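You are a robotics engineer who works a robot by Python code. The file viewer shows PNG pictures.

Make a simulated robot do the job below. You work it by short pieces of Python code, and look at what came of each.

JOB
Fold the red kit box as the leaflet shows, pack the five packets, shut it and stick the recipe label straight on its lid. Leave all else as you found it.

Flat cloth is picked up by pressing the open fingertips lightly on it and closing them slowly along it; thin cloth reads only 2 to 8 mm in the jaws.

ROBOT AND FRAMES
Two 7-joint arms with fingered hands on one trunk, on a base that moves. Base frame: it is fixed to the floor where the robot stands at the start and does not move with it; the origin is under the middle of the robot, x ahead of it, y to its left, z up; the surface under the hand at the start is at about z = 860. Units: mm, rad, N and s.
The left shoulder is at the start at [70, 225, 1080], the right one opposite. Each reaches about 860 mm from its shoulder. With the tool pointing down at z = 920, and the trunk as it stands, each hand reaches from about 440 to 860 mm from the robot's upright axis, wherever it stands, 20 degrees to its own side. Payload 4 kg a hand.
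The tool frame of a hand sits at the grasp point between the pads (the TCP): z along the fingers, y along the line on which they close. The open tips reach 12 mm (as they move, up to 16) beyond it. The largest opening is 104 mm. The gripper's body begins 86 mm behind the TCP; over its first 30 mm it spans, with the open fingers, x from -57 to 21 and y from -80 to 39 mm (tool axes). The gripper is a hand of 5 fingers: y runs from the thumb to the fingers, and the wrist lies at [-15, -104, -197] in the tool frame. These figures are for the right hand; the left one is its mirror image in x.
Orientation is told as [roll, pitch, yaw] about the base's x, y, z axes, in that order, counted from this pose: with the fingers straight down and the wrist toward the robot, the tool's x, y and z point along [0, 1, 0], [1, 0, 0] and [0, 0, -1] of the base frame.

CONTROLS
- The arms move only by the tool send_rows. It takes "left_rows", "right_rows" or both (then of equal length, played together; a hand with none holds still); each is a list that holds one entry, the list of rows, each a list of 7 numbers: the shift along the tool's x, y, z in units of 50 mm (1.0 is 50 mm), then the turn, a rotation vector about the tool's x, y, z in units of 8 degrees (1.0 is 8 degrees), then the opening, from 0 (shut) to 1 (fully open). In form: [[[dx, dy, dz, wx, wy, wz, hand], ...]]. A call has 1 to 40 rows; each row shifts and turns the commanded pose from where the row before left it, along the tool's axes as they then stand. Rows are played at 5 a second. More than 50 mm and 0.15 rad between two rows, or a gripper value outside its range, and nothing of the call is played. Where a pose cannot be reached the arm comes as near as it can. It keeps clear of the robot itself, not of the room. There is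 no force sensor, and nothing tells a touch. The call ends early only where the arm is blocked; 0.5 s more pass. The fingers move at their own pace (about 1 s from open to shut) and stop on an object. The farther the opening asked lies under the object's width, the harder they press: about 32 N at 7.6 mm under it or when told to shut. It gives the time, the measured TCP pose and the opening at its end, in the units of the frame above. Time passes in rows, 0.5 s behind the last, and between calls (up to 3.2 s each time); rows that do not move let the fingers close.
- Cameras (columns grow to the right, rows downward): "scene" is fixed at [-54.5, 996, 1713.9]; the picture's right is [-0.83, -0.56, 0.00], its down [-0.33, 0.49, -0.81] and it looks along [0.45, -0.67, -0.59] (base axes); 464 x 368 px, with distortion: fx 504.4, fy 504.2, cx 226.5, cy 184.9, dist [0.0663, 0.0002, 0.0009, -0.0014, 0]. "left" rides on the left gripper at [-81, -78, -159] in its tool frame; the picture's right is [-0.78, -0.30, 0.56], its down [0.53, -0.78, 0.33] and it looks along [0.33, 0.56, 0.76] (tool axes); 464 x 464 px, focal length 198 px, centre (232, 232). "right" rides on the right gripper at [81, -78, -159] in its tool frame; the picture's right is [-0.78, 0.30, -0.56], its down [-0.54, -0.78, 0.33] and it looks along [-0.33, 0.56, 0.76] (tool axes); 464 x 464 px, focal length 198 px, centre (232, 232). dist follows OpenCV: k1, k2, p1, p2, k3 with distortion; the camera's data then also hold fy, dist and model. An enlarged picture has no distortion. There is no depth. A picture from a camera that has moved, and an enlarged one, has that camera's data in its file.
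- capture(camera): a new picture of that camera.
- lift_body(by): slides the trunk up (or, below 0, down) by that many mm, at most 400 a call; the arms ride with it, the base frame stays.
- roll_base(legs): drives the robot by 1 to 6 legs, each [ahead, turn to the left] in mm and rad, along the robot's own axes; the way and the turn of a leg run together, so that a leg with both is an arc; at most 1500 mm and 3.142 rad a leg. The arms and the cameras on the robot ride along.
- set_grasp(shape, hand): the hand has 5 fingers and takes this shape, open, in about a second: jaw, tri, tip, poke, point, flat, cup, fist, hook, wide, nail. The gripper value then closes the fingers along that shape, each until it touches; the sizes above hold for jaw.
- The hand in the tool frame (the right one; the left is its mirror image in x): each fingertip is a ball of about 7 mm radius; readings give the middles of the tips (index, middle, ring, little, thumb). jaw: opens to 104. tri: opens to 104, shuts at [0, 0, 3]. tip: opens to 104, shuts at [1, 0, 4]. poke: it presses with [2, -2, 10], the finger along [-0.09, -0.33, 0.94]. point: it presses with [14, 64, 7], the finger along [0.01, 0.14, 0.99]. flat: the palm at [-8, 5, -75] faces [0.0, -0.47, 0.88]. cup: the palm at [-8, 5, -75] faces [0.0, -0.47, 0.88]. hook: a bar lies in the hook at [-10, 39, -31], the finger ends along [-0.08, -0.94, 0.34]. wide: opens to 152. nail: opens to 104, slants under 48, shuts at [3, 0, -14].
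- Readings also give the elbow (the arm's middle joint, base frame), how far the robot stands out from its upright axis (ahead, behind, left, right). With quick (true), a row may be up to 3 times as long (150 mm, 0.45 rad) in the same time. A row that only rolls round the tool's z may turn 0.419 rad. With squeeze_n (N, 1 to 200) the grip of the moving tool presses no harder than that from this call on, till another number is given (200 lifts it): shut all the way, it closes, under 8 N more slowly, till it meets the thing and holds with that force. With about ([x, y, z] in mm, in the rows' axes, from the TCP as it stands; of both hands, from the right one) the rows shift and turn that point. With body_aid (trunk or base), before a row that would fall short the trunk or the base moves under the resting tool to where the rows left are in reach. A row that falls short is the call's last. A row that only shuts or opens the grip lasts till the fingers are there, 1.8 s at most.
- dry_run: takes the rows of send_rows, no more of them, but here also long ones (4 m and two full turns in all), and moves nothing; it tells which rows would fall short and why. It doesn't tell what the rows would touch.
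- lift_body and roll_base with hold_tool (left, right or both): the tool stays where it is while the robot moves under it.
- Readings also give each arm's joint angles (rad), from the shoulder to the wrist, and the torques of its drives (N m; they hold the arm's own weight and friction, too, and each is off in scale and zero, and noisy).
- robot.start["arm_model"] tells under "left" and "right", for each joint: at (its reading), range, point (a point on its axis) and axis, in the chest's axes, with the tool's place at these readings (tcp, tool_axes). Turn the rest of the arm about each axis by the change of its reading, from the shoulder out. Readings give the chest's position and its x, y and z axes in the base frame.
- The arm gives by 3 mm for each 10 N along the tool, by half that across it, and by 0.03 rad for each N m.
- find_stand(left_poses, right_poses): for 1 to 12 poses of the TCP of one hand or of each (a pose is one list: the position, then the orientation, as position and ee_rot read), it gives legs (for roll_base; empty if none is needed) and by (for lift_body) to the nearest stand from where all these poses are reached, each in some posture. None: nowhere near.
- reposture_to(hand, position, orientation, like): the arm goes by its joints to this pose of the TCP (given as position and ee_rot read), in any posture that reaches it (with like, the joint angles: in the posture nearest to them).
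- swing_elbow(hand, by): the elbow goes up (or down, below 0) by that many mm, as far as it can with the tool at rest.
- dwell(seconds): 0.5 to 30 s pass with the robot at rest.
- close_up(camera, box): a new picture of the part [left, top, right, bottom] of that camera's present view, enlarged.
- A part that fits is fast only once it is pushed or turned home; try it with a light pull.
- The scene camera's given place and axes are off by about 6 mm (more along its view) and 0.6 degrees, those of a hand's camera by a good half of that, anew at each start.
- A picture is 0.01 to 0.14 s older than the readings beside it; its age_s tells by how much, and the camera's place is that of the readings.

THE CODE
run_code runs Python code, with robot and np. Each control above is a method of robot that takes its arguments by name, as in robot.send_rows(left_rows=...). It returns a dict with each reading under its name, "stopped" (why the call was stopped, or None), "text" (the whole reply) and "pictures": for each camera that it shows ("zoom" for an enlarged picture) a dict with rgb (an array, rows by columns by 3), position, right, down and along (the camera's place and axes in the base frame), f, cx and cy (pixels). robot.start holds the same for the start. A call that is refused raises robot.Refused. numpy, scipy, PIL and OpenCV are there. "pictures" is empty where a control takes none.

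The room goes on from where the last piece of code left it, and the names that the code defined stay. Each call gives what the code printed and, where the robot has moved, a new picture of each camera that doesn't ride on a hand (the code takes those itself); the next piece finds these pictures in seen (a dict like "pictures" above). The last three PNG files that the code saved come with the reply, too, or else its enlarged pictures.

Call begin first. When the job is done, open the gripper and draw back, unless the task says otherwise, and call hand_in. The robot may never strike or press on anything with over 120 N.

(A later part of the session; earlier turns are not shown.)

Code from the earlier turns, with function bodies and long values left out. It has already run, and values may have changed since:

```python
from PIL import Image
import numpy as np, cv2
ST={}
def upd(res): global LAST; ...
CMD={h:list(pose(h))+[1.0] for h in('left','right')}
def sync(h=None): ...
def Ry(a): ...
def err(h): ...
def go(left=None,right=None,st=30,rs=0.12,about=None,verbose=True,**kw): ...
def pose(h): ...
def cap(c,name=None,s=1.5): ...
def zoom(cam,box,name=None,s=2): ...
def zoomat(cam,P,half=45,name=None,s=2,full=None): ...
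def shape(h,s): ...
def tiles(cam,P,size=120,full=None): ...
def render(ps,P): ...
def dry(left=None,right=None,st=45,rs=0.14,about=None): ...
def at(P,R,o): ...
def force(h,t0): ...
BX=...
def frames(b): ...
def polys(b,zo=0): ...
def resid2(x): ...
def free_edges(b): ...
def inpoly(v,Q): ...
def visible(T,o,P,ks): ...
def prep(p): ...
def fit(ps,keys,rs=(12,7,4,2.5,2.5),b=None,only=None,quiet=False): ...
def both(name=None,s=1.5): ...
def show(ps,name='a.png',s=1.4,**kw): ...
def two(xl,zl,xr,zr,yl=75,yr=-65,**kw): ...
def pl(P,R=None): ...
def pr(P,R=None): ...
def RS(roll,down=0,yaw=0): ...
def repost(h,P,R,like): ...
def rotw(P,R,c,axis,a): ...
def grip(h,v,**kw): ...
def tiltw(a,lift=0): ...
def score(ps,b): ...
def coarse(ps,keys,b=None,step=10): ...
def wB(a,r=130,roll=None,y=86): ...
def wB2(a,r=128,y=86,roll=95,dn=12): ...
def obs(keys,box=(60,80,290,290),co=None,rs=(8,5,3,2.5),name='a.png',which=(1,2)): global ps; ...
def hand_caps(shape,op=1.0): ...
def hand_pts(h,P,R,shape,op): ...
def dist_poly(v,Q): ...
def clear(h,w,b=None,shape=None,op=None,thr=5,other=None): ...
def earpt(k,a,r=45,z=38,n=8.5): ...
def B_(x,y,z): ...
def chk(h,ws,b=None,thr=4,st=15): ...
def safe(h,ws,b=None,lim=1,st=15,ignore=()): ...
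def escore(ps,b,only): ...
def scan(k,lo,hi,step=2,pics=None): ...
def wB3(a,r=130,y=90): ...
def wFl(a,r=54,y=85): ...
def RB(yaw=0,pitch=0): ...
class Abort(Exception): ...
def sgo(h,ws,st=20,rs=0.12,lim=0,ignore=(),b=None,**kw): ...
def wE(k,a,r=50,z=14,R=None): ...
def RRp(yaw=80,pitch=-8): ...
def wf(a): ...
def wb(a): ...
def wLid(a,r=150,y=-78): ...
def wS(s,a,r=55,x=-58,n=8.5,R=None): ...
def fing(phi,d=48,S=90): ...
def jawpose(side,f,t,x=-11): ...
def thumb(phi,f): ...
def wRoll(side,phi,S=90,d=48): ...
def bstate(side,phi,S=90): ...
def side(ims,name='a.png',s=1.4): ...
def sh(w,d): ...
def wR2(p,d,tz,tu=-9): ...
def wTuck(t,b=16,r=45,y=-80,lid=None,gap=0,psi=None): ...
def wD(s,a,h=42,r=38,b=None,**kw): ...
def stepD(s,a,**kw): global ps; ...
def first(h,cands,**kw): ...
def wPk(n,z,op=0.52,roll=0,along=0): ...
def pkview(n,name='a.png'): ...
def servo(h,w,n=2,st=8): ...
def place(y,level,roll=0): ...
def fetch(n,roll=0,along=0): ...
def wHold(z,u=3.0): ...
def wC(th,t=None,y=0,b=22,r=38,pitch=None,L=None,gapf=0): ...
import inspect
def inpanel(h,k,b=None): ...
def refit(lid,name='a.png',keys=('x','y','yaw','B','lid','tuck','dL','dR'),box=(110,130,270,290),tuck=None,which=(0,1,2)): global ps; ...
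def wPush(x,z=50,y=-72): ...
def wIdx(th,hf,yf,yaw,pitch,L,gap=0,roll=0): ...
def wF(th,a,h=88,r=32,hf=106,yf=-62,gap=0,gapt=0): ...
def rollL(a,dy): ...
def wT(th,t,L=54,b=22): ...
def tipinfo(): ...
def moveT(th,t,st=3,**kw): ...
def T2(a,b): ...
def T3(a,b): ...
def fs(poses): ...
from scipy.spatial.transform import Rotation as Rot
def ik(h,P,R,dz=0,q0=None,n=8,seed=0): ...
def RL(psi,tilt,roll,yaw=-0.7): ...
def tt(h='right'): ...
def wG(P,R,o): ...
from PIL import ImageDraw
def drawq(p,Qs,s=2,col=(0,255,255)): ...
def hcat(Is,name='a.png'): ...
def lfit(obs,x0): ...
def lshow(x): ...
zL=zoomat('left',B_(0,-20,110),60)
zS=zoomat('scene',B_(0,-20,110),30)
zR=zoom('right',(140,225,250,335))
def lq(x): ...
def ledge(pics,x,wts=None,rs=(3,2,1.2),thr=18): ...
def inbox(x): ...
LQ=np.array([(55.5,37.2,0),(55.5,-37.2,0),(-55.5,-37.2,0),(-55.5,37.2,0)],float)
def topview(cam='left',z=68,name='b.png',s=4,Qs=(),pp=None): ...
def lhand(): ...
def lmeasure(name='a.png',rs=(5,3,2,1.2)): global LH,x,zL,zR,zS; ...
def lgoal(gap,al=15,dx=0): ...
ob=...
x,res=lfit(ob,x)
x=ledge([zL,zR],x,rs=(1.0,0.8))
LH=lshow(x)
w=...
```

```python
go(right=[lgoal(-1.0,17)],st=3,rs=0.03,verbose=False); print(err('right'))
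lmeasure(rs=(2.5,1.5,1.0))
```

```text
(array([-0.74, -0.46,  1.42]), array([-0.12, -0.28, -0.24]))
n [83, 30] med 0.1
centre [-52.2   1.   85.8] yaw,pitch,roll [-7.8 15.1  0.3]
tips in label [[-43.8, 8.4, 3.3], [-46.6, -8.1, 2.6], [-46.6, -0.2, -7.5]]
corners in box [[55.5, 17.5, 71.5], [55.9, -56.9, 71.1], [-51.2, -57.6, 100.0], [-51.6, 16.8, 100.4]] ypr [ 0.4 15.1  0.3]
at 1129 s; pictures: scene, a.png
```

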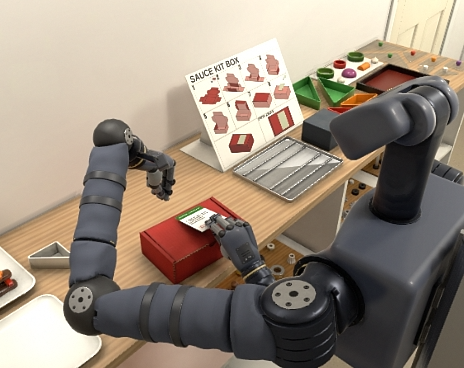

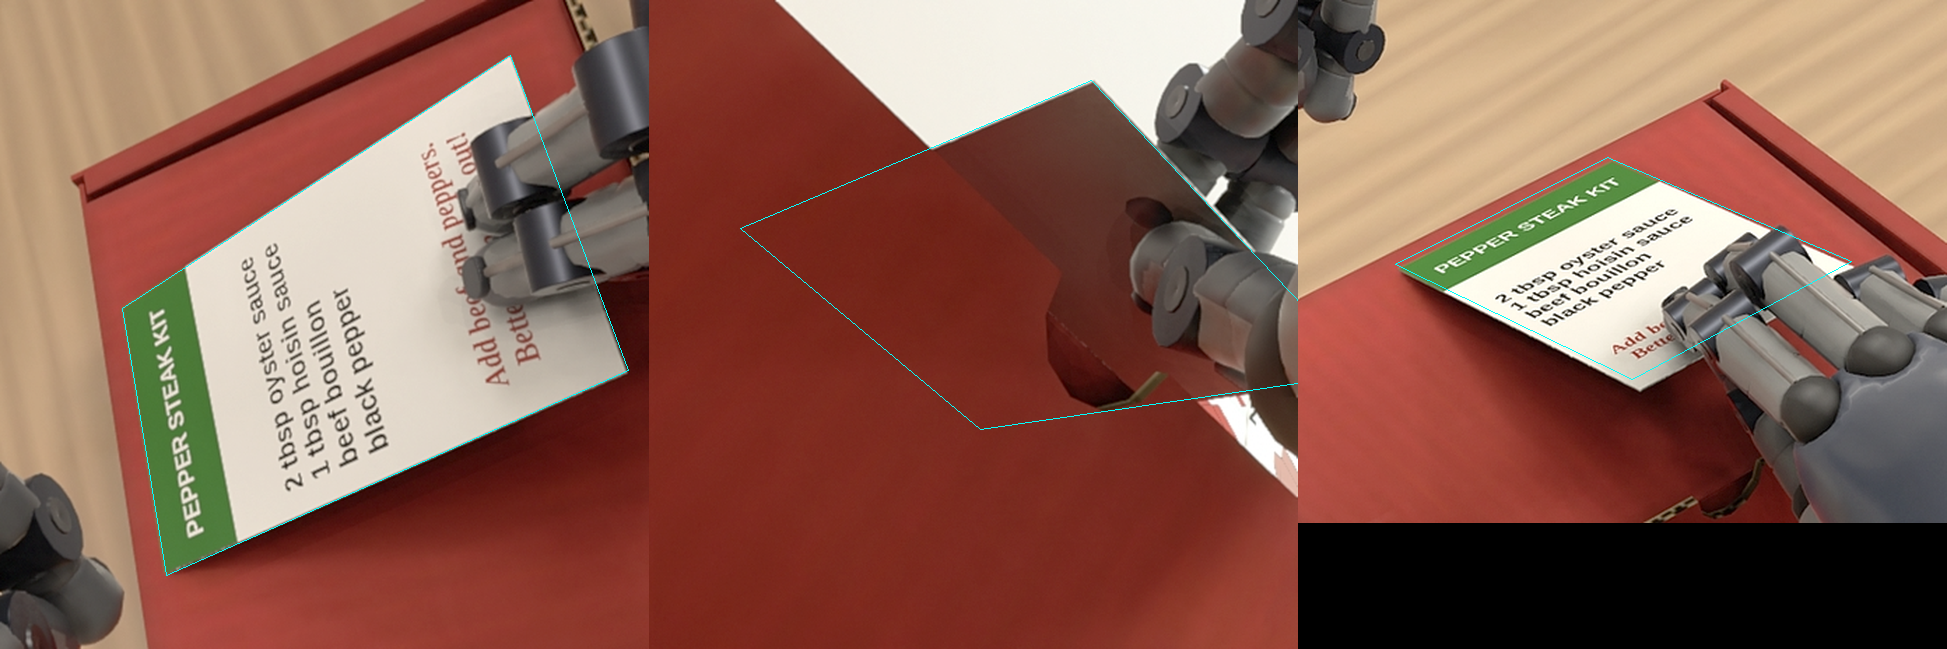

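```python
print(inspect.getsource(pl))
shape('left','point')
RLp=RB(-75,0)
def wP(xb,yb,zb): return pl(B_(xb,yb,zb),RLp)
zc=69.5+12*np.tan(np.radians(15))+7.3
ws=[wP(44,-10,130),wP(44,-20,zc+8)]
print(dry(left=ws)); go(left=ws,st=20,verbose=False); print(err('left'),inpanel('left','base')[0])
offL=CMD['left'][0]-pose('left')[0]
t0=np.array(ST['left_joint torques'])
for dz in (2,-0.5,-2.5,-4.5):
    w=wP(44,-20,zc+dz); go(left=[(w[0]+offL,w[1],w[2])],st=3,verbose=False); f=force('left',t0); print(dz,err('left')[0]+offL,np.round(f,1),inpanel('left','base')[0])
    if f[2]>5: break
zL=zoomat('left',B_(0,-20,80),65); zS=zoomat('scene',B_(0,-20,80),30); side([zL,zS],'a.png')
```

```text
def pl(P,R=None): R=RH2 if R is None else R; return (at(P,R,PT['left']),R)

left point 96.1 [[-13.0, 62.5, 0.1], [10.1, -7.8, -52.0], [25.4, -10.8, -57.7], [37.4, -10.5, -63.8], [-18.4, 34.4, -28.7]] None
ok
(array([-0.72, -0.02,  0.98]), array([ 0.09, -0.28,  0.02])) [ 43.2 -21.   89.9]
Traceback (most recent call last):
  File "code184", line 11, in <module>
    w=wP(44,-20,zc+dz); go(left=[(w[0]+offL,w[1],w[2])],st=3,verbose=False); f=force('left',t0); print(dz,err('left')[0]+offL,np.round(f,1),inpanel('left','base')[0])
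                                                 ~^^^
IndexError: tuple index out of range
at 1132 s; pictures: scene
```

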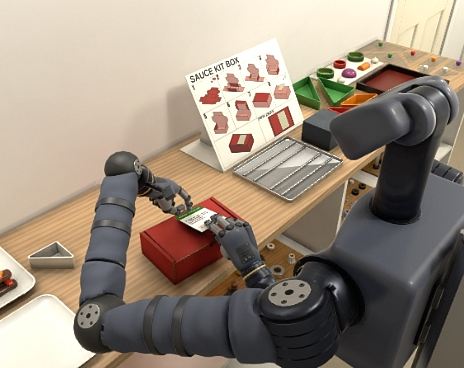

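```python
for dz in (2,-0.5,-2.5,-4.5):
    w=wP(44,-20,zc+dz); go(left=[(w[0]+offL,w[1])],st=3,verbose=False); f=force('left',t0); print(dz,err('left')[0]+offL,np.round(f,1),inpanel('left','base')[0])
    if f[2]>4.5: break
zL=zoomat('left',B_(0,-20,80),65); zS=zoomat('scene',B_(0,-20,80),30); side([zL,zS],'a.png')
```

```text
2 [0.92 1.31 0.58] [-2.   0.9  1.9] [ 44.7 -19.4  83.6]
-0.5 [1.16 0.23 0.68] [-1.6 -0.5  1.2] [ 45.  -20.5  81.2]
-2.5 [-1.55  0.88  0.98] [ 1.6 -0.8  3.3] [ 42.5 -20.3  79.9]
-4.5 [0.77 0.18 2.58] [-0.4  0.5  6.3] [ 44.7 -20.4  78.4]
at 1135 s; pictures: scene, a.png
```

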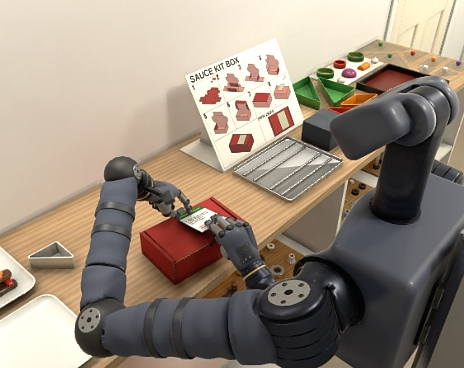

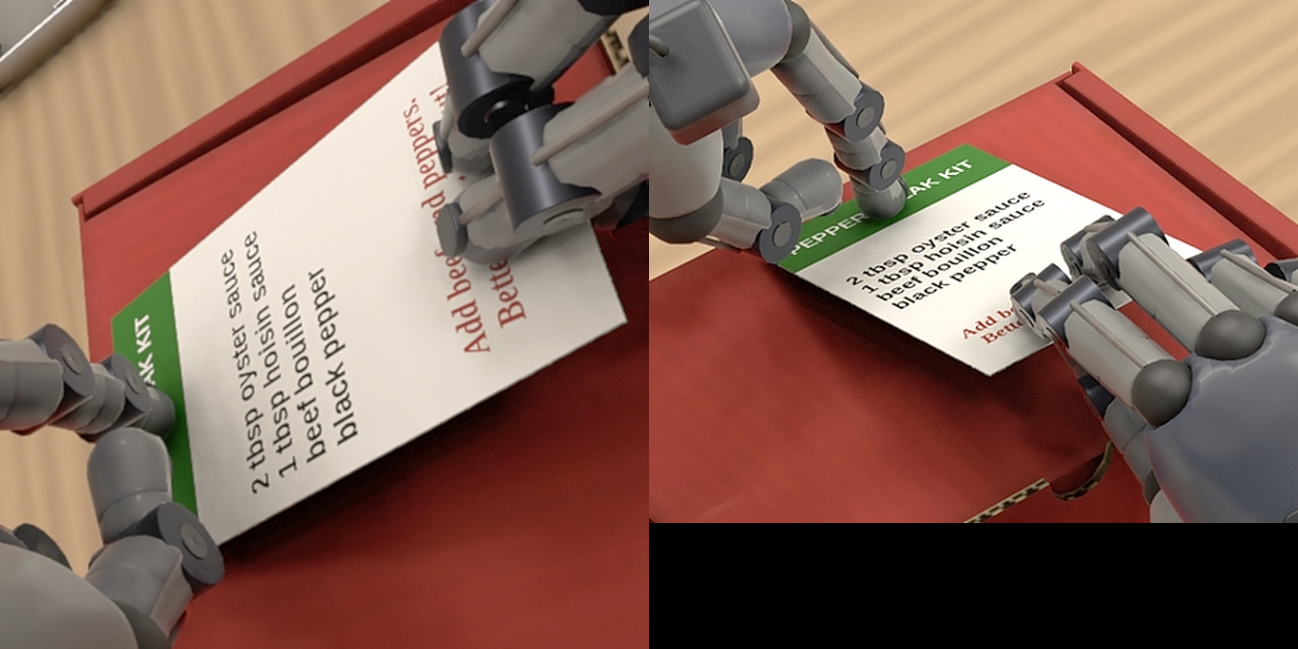

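```python
Pl_,Rl_,ol=CMD['left']; P,R,o=CMD['right']; Bm=frames(BX)['base'][:3,:3]
go(left=[(Pl_+[0,0,-1],Rl_)],right=[(P+[0,0,2.5],R,0.1)],verbose=False); grip('right',0.1); print(ST['right_gripper_width'],inpanel('right','base')[[0,1,4]],np.round(force('left',t0),1))
go(left=[(Pl_+[0,0,-1.5],Rl_),(Pl_+[0,0,-2.5],Rl_),(Pl_+[0,0,-3],Rl_)],right=[(P+Bm@[-8,0,1],R,0.1),(P+Bm@[-16,0,-2],R,0.1),(P+Bm@[-28,0,-4],R,0.1)],st=2.5,verbose=False)
print(inpanel('right','base')[[0,1,4]],np.round(force('left',t0),1),inpanel('left','base')[0])
zL=zoomat('left',B_(0,-20,75),65); zS=zoomat('scene',B_(0,-20,80),30); side([zL,zS],'a.png')
```

```text
right [-99.2   8.5  98. ] err [-1.1  0.7  2.2] [-0.1 -0.3 -0.2] w 9.9
9.9 [[-39.6 -10.2 105. ]
 [-42.4 -27.6 106.5]
 [-46.2 -19.7  90.1]] [-0.   0.8  5.7]
[[-66.5  -9.9 100. ]
 [-69.8 -27.8 103.6]
 [-73.3 -23.2  77.4]] [-0.6 -0.5  3.7] [ 44.3 -19.1  76.8]
at 1140 s; pictures: scene, a.png
```

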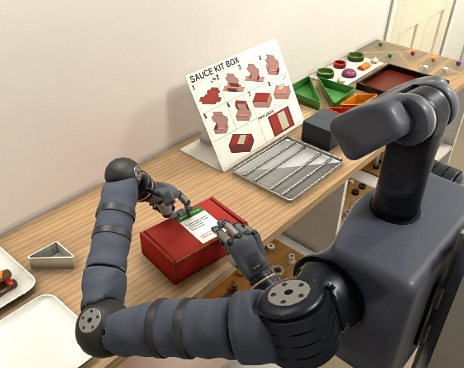

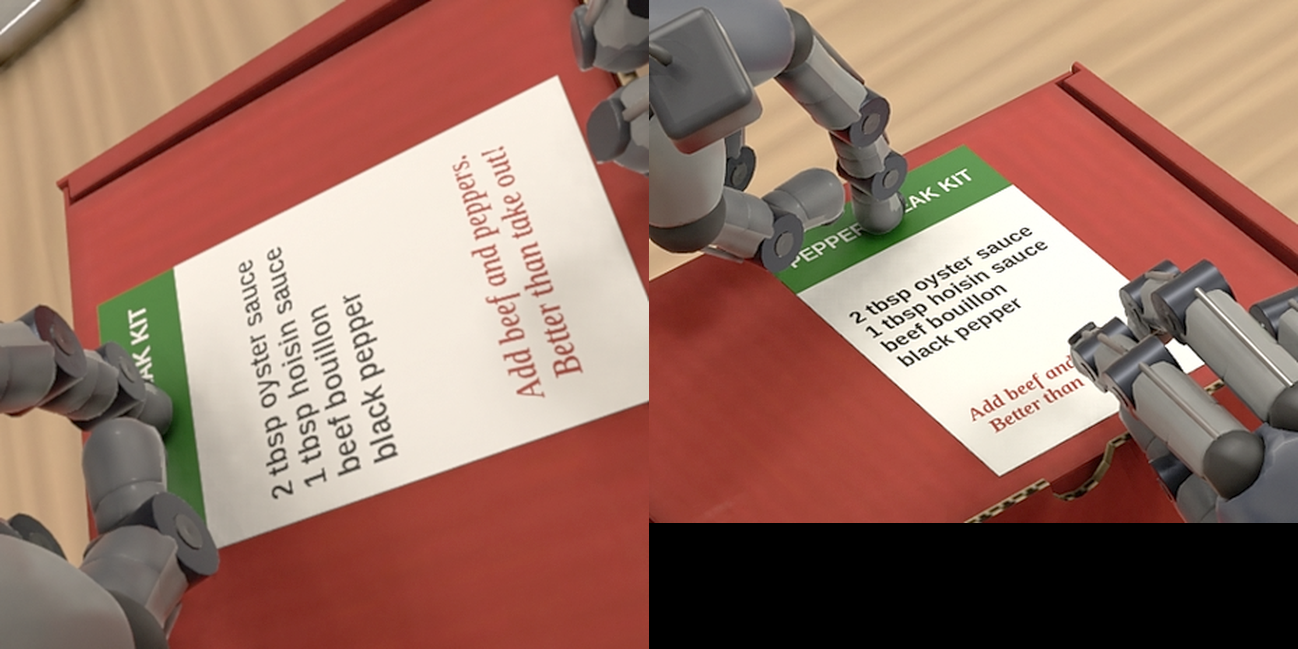

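```python
P,R,o=CMD['right']
wr=[(P+Bm@[-8,0,10],R,0.1),(P+Bm@[-8,-10,45],R,0.3),(np.array([-70,-180,160.]),R,0.5)]
print(dry(right=wr)); go(right=wr,st=15,verbose=False)
go(left=[wP(44,-20,100),wP(60,10,165)],st=12,verbose=False)
pp=topview()
def lflat():
    global x,zL
    zL=zoomat('left',B_(0,-20,68),48); x=np.r_[B_(0,-20,68.3),Rot.from_matrix(frames(BX)['base'][:3,:3]).as_rotvec()]; x=ledge([zL],x,rs=(4,2,1)); inbox(x)
lflat()
```

```text
ok
n [87] med 0.04
corners in box [[56.2, 18.0, 72.8], [55.7, -56.4, 72.2], [-55.3, -55.6, 69.0], [-54.8, 18.8, 69.7]] ypr [-0.4 -1.6  0.5]
at 1146 s; pictures: scene, b.png
```

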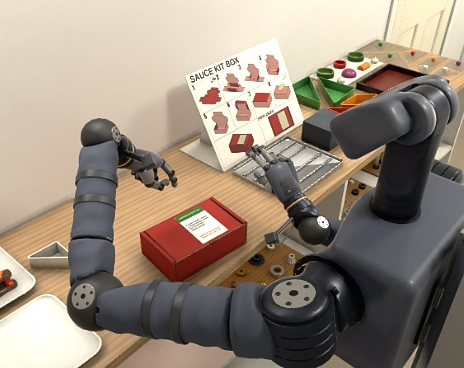

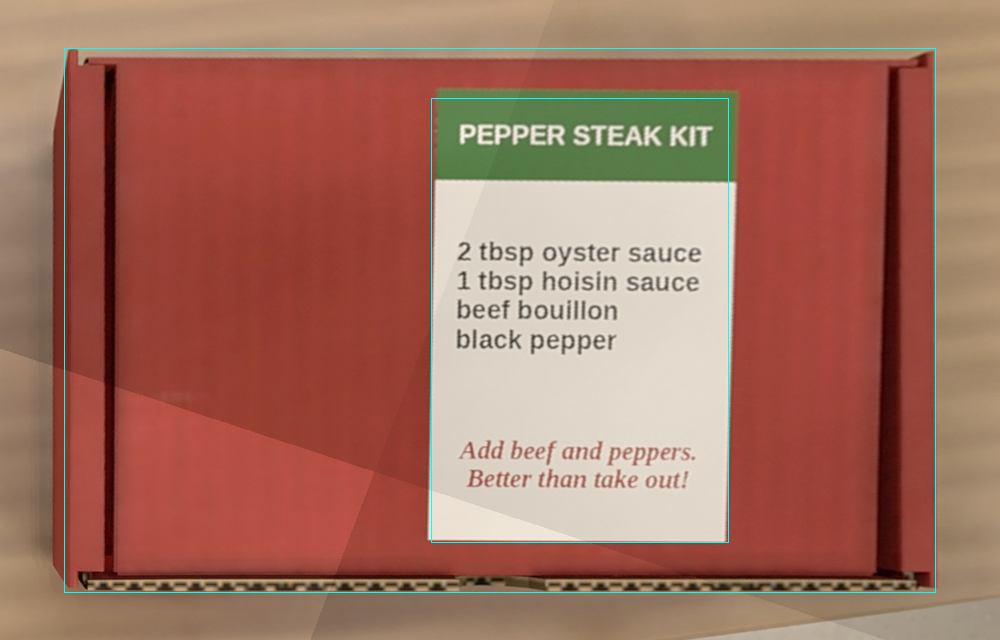

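```python
def zs(xb): return 77.8+(xb-44)*0.04
def pressat(xb,yb,F=10):
    w=wP(xb,yb,zs(xb)+9); go(left=[w],st=15,verbose=False); o=CMD['left'][0]-pose('left')[0]; tb=np.array(ST['left_joint torques'])
    d=F/2.4
    for i in range(3):
        w=wP(xb,yb,zs(xb)-d); go(left=[(w[0]+o,w[1])],st=4,verbose=False); f=force('left',tb)
        if f[2]>F-2.5: break
        d+=min(2.5,(F-f[2])/2.4)
    upd(robot.dwell(seconds=0.7)); print((xb,yb),round(d,1),np.round(force('left',tb),1),inpanel('left','base')[0])
    go(left=[wP(xb,yb,zs(xb)+9)],st=8,verbose=False)
go(left=[wP(0,-20,110)],st=20,verbose=False)
pressat(0,-19,13)
for xb,yb in [(44,-19),(44,8),(44,-46),(0,-46),(0,8)]: pressat(xb,yb,9)
zL=zoomat('left',B_(0,-20,75),75); zS=zoom('scene',(130,185,255,290)); side([zL,zS],'a.png')
```

```text
(0, -19) 11.9 [0.2 2.8 8.9] [ -1.4 -20.   73.4]
(44, -19) 9.8 [ 1.2 -0.3  6.6] [ 44.7 -18.1  75.9]
(44, 8) 9.4 [-1.   0.4  6.4] [44.4  7.8 74.4]
(44, -46) 8.9 [0.8 0.2 5.7] [ 44.2 -47.6  72.8]
(0, -46) 7.8 [-0.   0.1  9.7] [ -0.8 -46.3  72.5]
(0, 8) 8.1 [1.5 1.3 7.7] [ 0.1  5.2 74.2]
at 1178 s; pictures: scene, a.png
```

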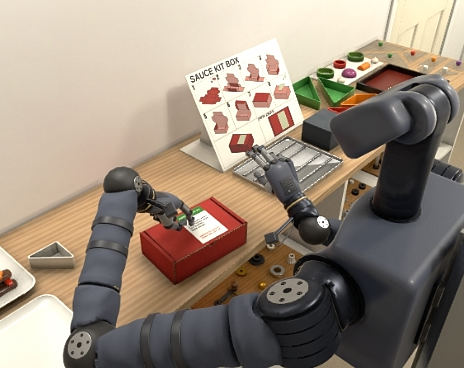

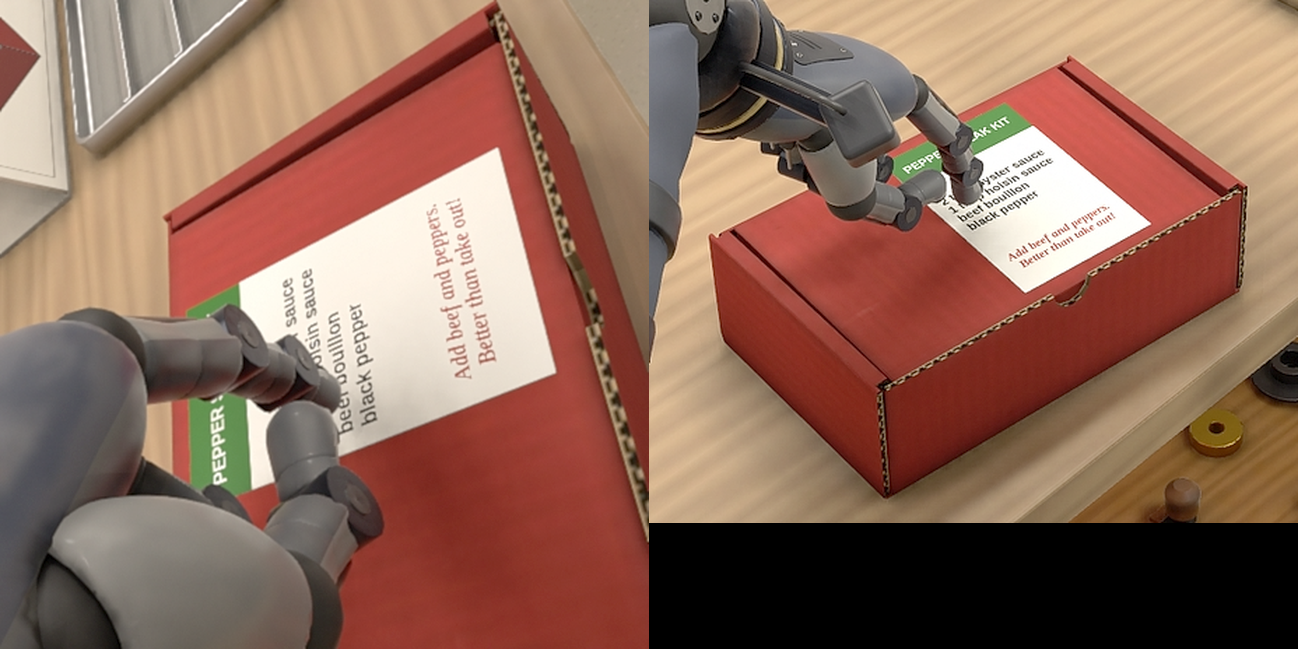

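```python
for xb,yb in [(-43,8),(-43,-19),(-43,-46)]: pressat(xb,yb,9)
go(left=[wP(-20,-10,150)],st=20,verbose=False)
shape('left','jaw'); grip('left',0.0)
def wJ(xb,yb,zb): return (B_(xb,yb,zb)-RLp@[6,3,3.7],RLp,0.0)
sgo('left',[wJ(0,-19,120),wJ(0,-19,zs(0)+8)],st=20); o=CMD['left'][0]-pose('left')[0]; tb=np.array(ST['left_joint torques'])
for d in (3,5.5,7.5):
    w=wJ(0,-19,zs(0)-d); go(left=[(w[0]+o,w[1],0.0)],st=4,verbose=False); f=force('left',tb); print(d,np.round(f,1),inpanel('left','base')[[0,1,4]].tolist())
    if f[2]>13: break
upd(robot.dwell(seconds=2)); print(np.round(force('left',tb),1))
go(left=[wJ(0,-19,zs(0)+15)],st=5,verbose=False)
go(left=[(B_(75,75,175),RLp,0.0)],st=20,verbose=False)
pp=topview(); lflat()
```

```text
(-43, 8) 8.1 [ 4.3 -2.9  6.1] [-43.9   8.5  71.3]
(-43, -19) 7.5 [ 1.  -0.2  5.4] [-42.9 -18.9  70.9]
(-43, -46) 8.4 [ 0.5 -0.4  5.5] [-42.6 -45.3  71.4]
left jaw 95.5 [[-6.5, 58.3, 3.0], [10.6, 50.1, 3.6], [26.9, 53.8, 1.3], [44.6, 46.5, -13.6], [-2.2, -54.8, 3.1]] None
left [-67.6  77.7 151.8] err [-0.8 -0.   1.8] [-0.1  0.   0. ] w 19.8
3 [-0.2 -2.   3.9] [[-8.3, -32.1, 77.3], [4.9, -18.8, 77.1], [-8.7, -9.9, 77.1]]
5.5 [-2. -2.  6.] [[-12.7, -23.8, 75.1], [3.5, -17.2, 75.5], [-9.3, -16.8, 77.2]]
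7.5 [-1.9  0.6 12. ] [[-12.4, -25.1, 76.3], [2.9, -17.9, 76.5], [-7.8, -19.2, 79.1]]
[-2.3  1.1 11.2]
n [84] med 0.05
corners in box [[57.0, 19.1, 72.7], [56.6, -55.3, 72.0], [-54.3, -54.7, 68.9], [-54.0, 19.7, 69.6]] ypr [-0.3 -1.6  0.5]
at 1210 s; pictures: scene, b.png
```

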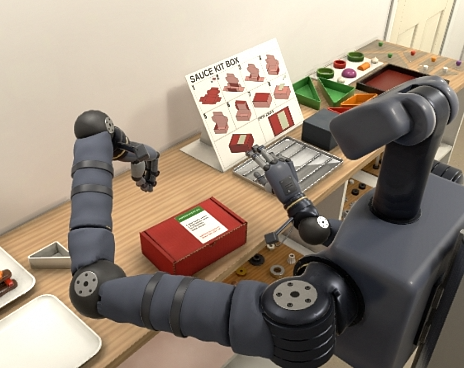

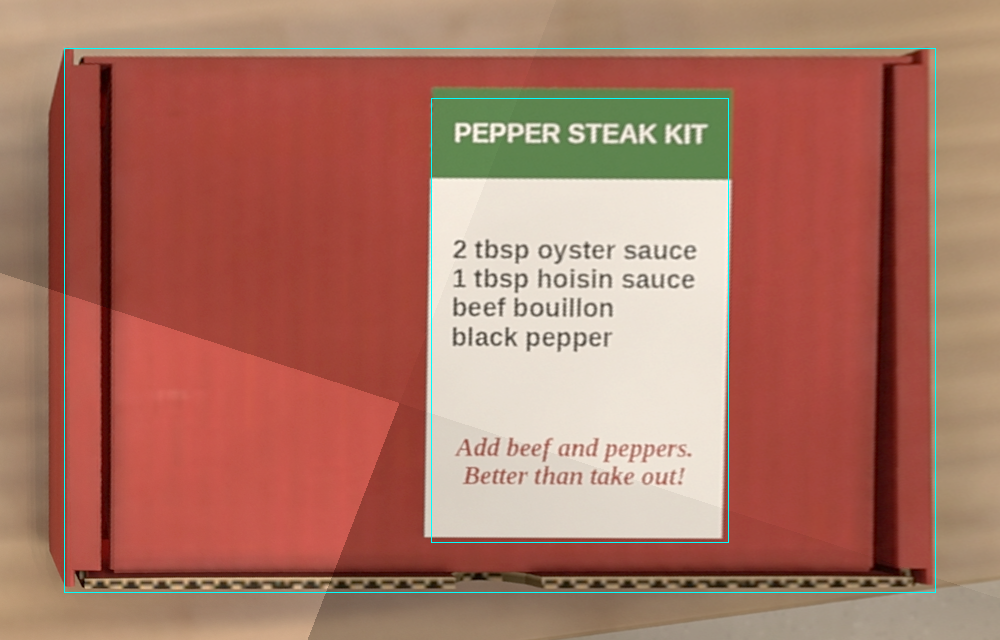

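```python
BX['y']+=0.8
for psi,til in [(-10,25),(10,35),(20,45)]:
    Rk=RL(psi,til,0,BX['yaw'])
    rk=[wG(B_(-60,-110,150),Rk,0),wG(B_(-88,-45,110),Rk,0),wG(B_(-88,-40,52),Rk,0),wG(B_(-78,-40,52),Rk,0)]
    print(psi,til,dry(right=rk),'|',clear('right',rk[-1],shape='jaw',thr=6))
```

```text
-10 25 right hand would fall short: row 5 (row 5: the arm would meet the robot's body; short by 8.0 mm and 0.0 rad; another posture of the arm reaches the last pose; with body_aid the robot looks for a place from which the rows are in reach) | idx-F:-1 mid-F:1 idx-tuck:1 idx-lid:3 mid-lid:4 mid-tuck:4
10 35 right hand would fall short: row 3, 4, 5 (row 3: joint 4 at its end (1 is at the shoulder); short by 22.0 mm and 0.122 rad; another posture of the arm reaches the last pose; with body_aid the robot looks for a place from which the rows are in reach) | mid-F:-3 ring-F:-2 mid-tuck:-1 idx-F:0 ring-tuck:0 mid-lid:1 ring-lid:2 idx-tuck:2 idx-lid:3
20 45 right hand would fall short: row 3, 4, 5, 6, 7 (row 3: joint 4 at its end (1 is at the shoulder); short by 17.0 mm and 0.122 rad; another posture of the arm reaches the last pose; with body_aid the robot looks for a place from which the rows are in reach) | ring-F:-7 mid-F:-5 ring-tuck:-4 ring-lid:-3 mid-lid:-2 mid-tuck:-2 lit-F:-1 idx-F:-1 lit-lid:1 lit-tuck:1 idx-lid:2 idx-tuck:2
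at 1210 s; pictures: scene
```

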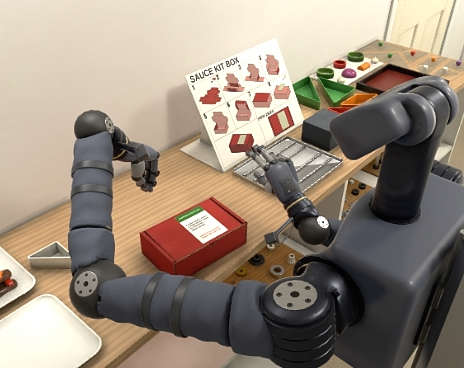

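```python
cands=[]
for psi,til,xb in [(-10,35,10),(0,40,20),(-10,45,25),(10,40,25),(0,30,-25)]:
    Rk=RL(psi,til,0,BX['yaw'])
    def wK(zb,Rk=Rk,xb=xb): return (B_(xb,-82,zb)-Rk@[0,-7.3,2.7],Rk,0.0)
    rk=[(np.array([-30,-150,160.]),RL(psi,(til+8)/2,0,BX['yaw']),0.0),wK(125),wK(84),wK(70)]
    print(psi,til,xb,dry(right=rk),'|',clear('right',wK(75),shape='jaw',thr=6,other=wJ(xb,0,76)))
```

```text
-10 35 10 ok | thumb-lid:1
0 40 20 ok | thumb-lid:1
-10 45 25 ok | thumb-lid:1
10 40 25 ok | thumb-lid:1
0 30 -25 ok | thumb-lid:2 thumb-F:3 thumb-tuck:6
at 1210 s; pictures: scene
```

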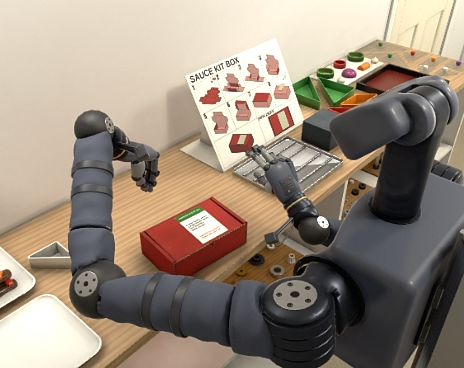

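```python
Rk=RL(-10,35,0,BX['yaw'])
def wK(zb): return (B_(10,-82,zb)-Rk@[0,-7.3,2.7],Rk,0.0)
go(right=[(np.array([-30,-150,160.]),RL(-10,22,0,BX['yaw']),0.0),wK(125),wK(86)],st=18,verbose=False); upd(robot.dwell(seconds=1))
oR=CMD['right'][0]-pose('right')[0]; tr=np.array(ST['right_joint torques']); print(inpanel('right','base')[4])
for zb in (73,70,67.5):
    w=wK(zb); go(right=[(w[0]+oR,w[1],0.0)],st=4,verbose=False); f=force('right',tr); print(zb,np.round(f,1),inpanel('right','base')[4])
    if f[2]>8: break
go(left=[wJ(8,-5,120),wJ(8,-12,zs(8)+7)],st=20,verbose=False); o=CMD['left'][0]-pose('left')[0]; tb=np.array(ST['left_joint torques'])
for d in (1.5,3,4.5):
    w=wJ(8,-12,zs(8)-d); go(left=[(w[0]+o,w[1],0.0)],st=4,verbose=False); f=force('left',tb); print(d,np.round(f,1))
    if f[2]>3.5: break
a=inpanel('left','base')[[0,1,4]]
w=wJ(8,-2,zs(8)-d); go(left=[(w[0]+o,w[1],0.0)],st=2,verbose=False); print('drag',np.round(force('left',tb),1),(inpanel('left','base')[[0,1,4]]-a).tolist())
go(left=[wJ(8,-3,zs(8)+15)],st=6,verbose=False)
go(right=[wK(100)],st=6,verbose=False)
go(left=[(B_(75,75,175),RLp,0.0)],right=[(np.array([-30,-190,165.]),RL(-10,22,0,BX['yaw']),0.0)],st=20,verbose=False)
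pp=topview(); lflat()
```

```text
[ 12.8 -81.2  90.7]
73 [-1.5  2.2  3. ] [  9.5 -81.7  76.5]
70 [2.1 2.2 5.3] [ 10.2 -80.7  76.8]
67.5 [1.9 3.  9.1] [ 10.4 -81.3  76.7]
1.5 [ 3.3 -2.7  1. ]
3 [ 0.8 -1.   5. ]
drag [ 0.2 -1.6  3. ] [[0.20000000000000018, 8.000000000000002, 0.8000000000000114], [0.1999999999999993, 8.0, 0.7000000000000028], [0.19999999999999996, 8.0, 0.6999999999999886]]
n [85] med 0.04
corners in box [[57.1, 16.0, 73.4], [56.9, -58.4, 72.8], [-54.1, -58.0, 69.4], [-53.8, 16.4, 69.9]] ypr [-0.2 -1.8  0.4]
at 1227 s; pictures: scene, b.png
```

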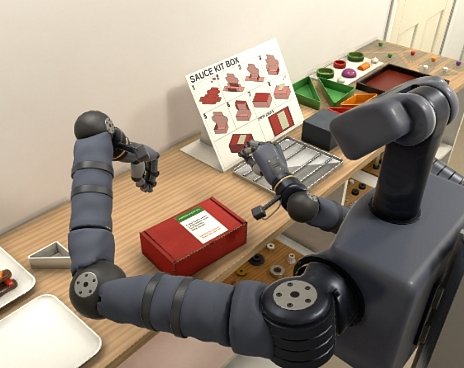

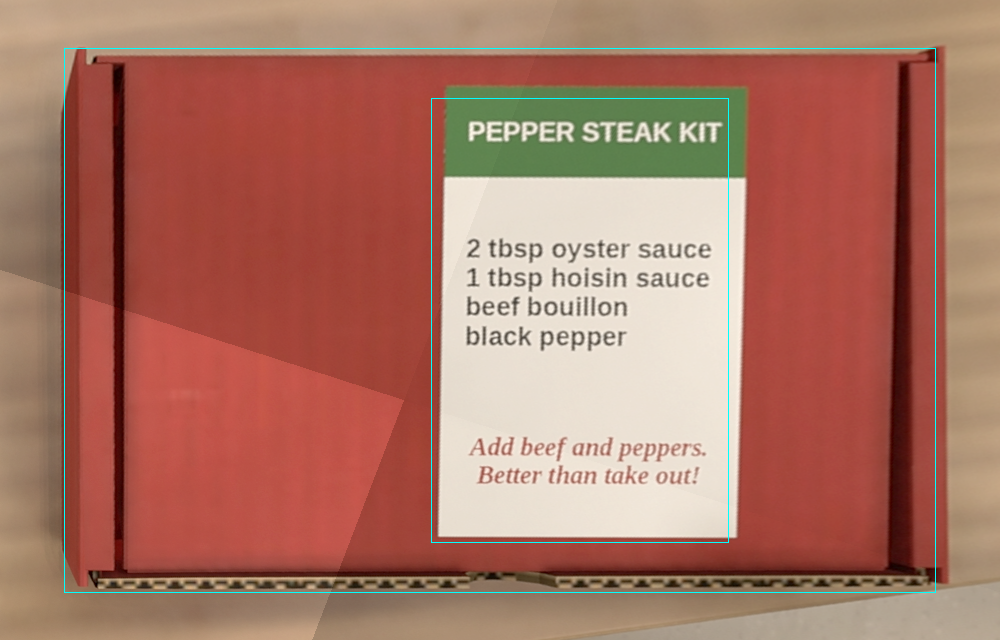

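```python
BX['y']-=3
wl=[(np.array([-30,200,260.]),RB(-60,0),1.0)]
wr=[(np.array([-40,-260,250.]),RL(-10,25,0,BX['yaw']),1.0)]
print(dry(left=wl),dry(right=wr))
go(left=wl,st=25,verbose=False)
if dry(right=wr)=='ok': go(right=wr,st=25,verbose=False)
else: grip('right',1.0)
upd(robot.dwell(seconds=15))
print(ST['left_gripper_width'],ST['right_gripper_width'],np.round(pose('left')[0]),np.round(pose('right')[0]))
s0=robot.start['pictures']['scene']; s1=cap('scene')
side([s0,s1],'a.png',2)
side([zoom('scene',(130,185,255,290)),zoomat('left',B_(0,0,40),75),zoom('scene',(180,30,380,200))],'b.png')
```

```text
ok right hand would fall short: row 2, 3 (row 2: joint 4 at its end (1 is at the shoulder); short by 8.0 mm and 0.0 rad; the last pose is in reach with the trunk moved by 100.0 mm; with body_aid the robot looks for a place from which the rows are in reach)
right [ -29.7 -188.8  165.7] err [0.3 1.2 0.7] [ 0.  -0.1  0.1] w 97.1
94.5 97.1 [-31. 199. 259.] [ -30. -189.  166.]
at 1251 s; pictures: scene, a.png, b.png
```

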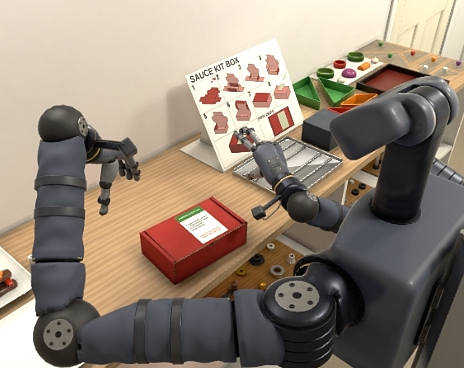

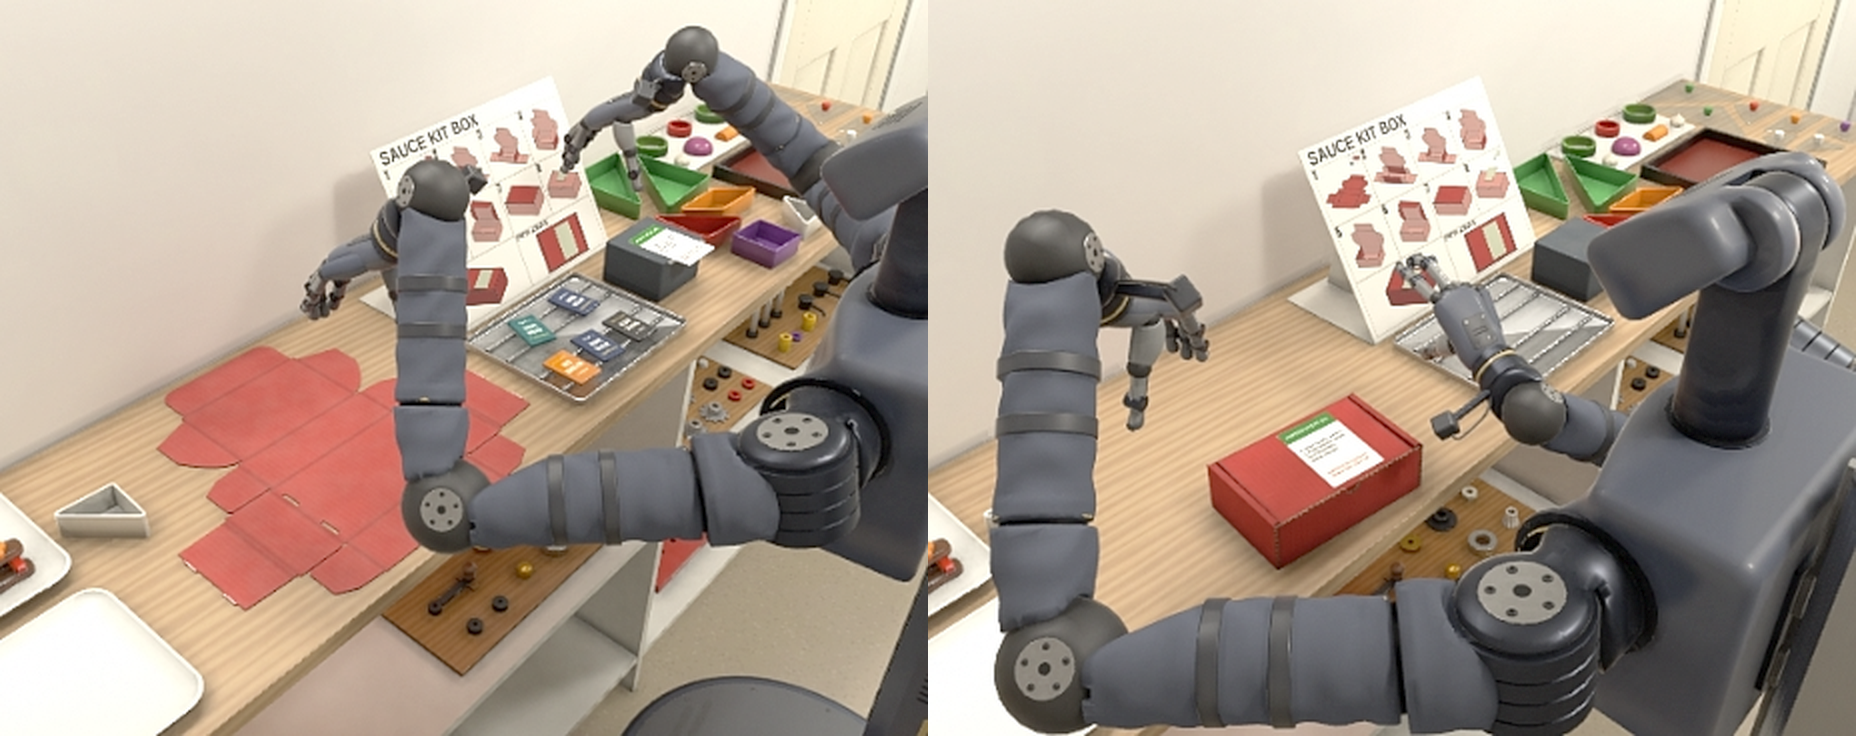

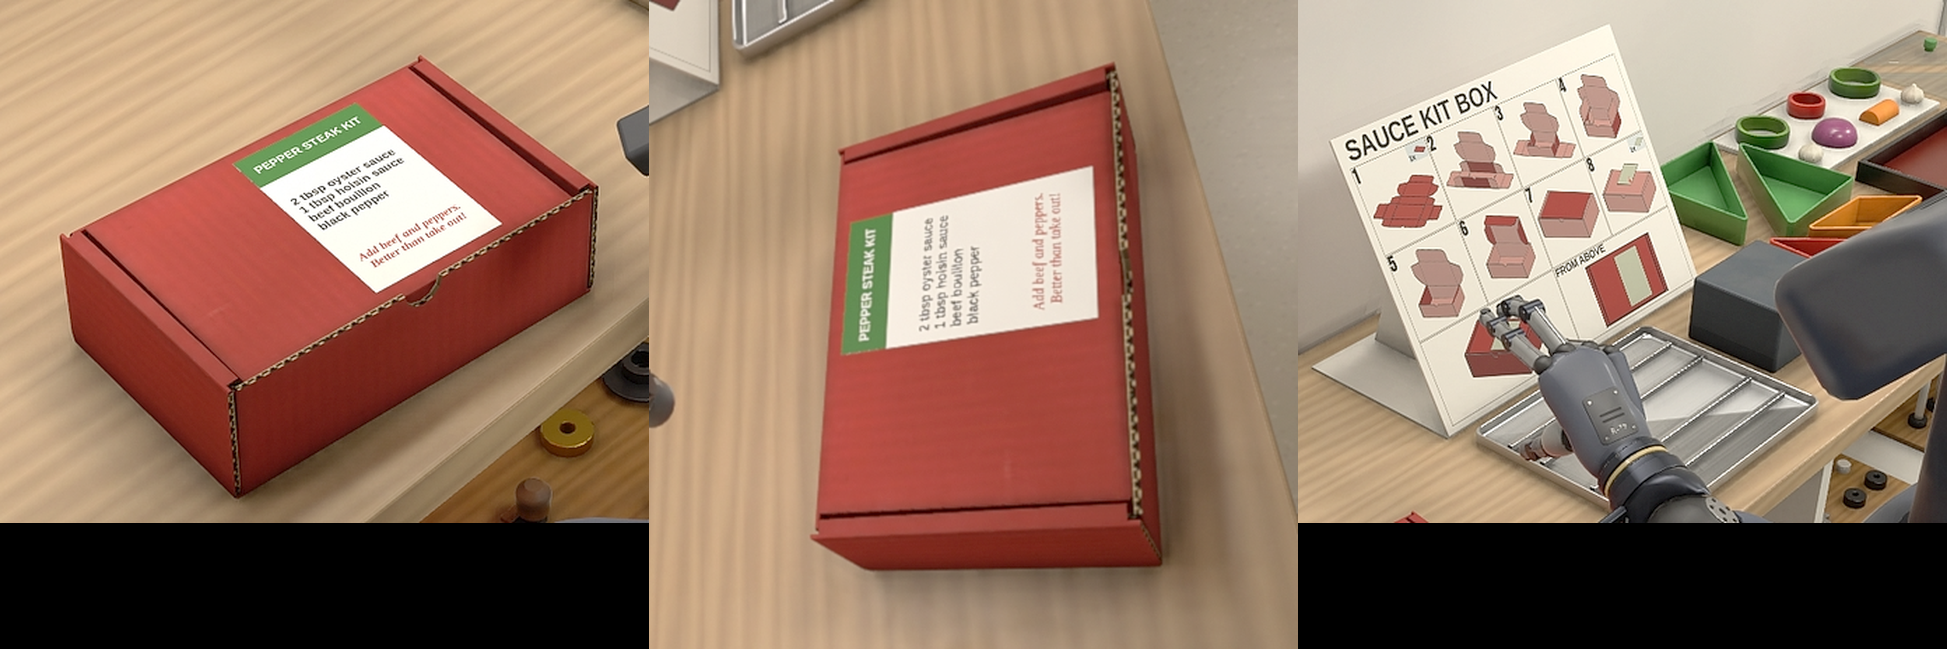

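```python
r=upd(robot.lift_body(by=180)); sync('left'); sync('right'); print(r['stopped'],np.round(pose('left')[0]),np.round(pose('right')[0]))
upd(robot.dwell(seconds=3))
side([cap('scene'),zoom('scene',(130,185,255,290)),cap('left')],'a.png')
```

```text
None [-30. 198. 440.] [ -29. -190.  345.]
at 1259 s; pictures: scene, a.png
```

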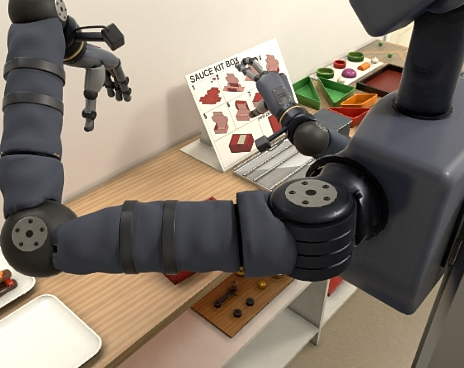

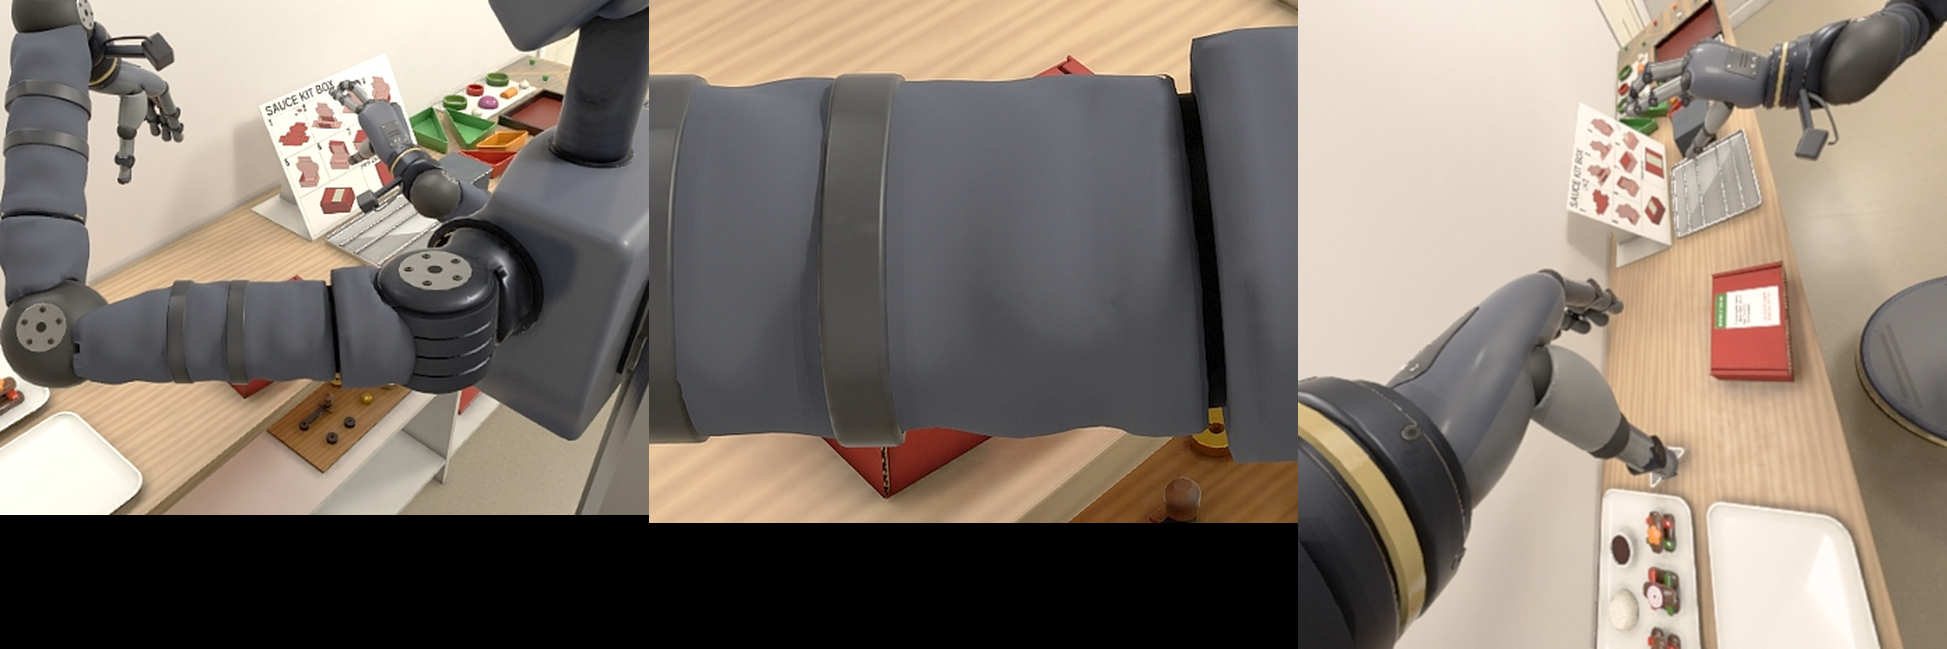

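Request:
hand_in()

```text
Handed in.
```

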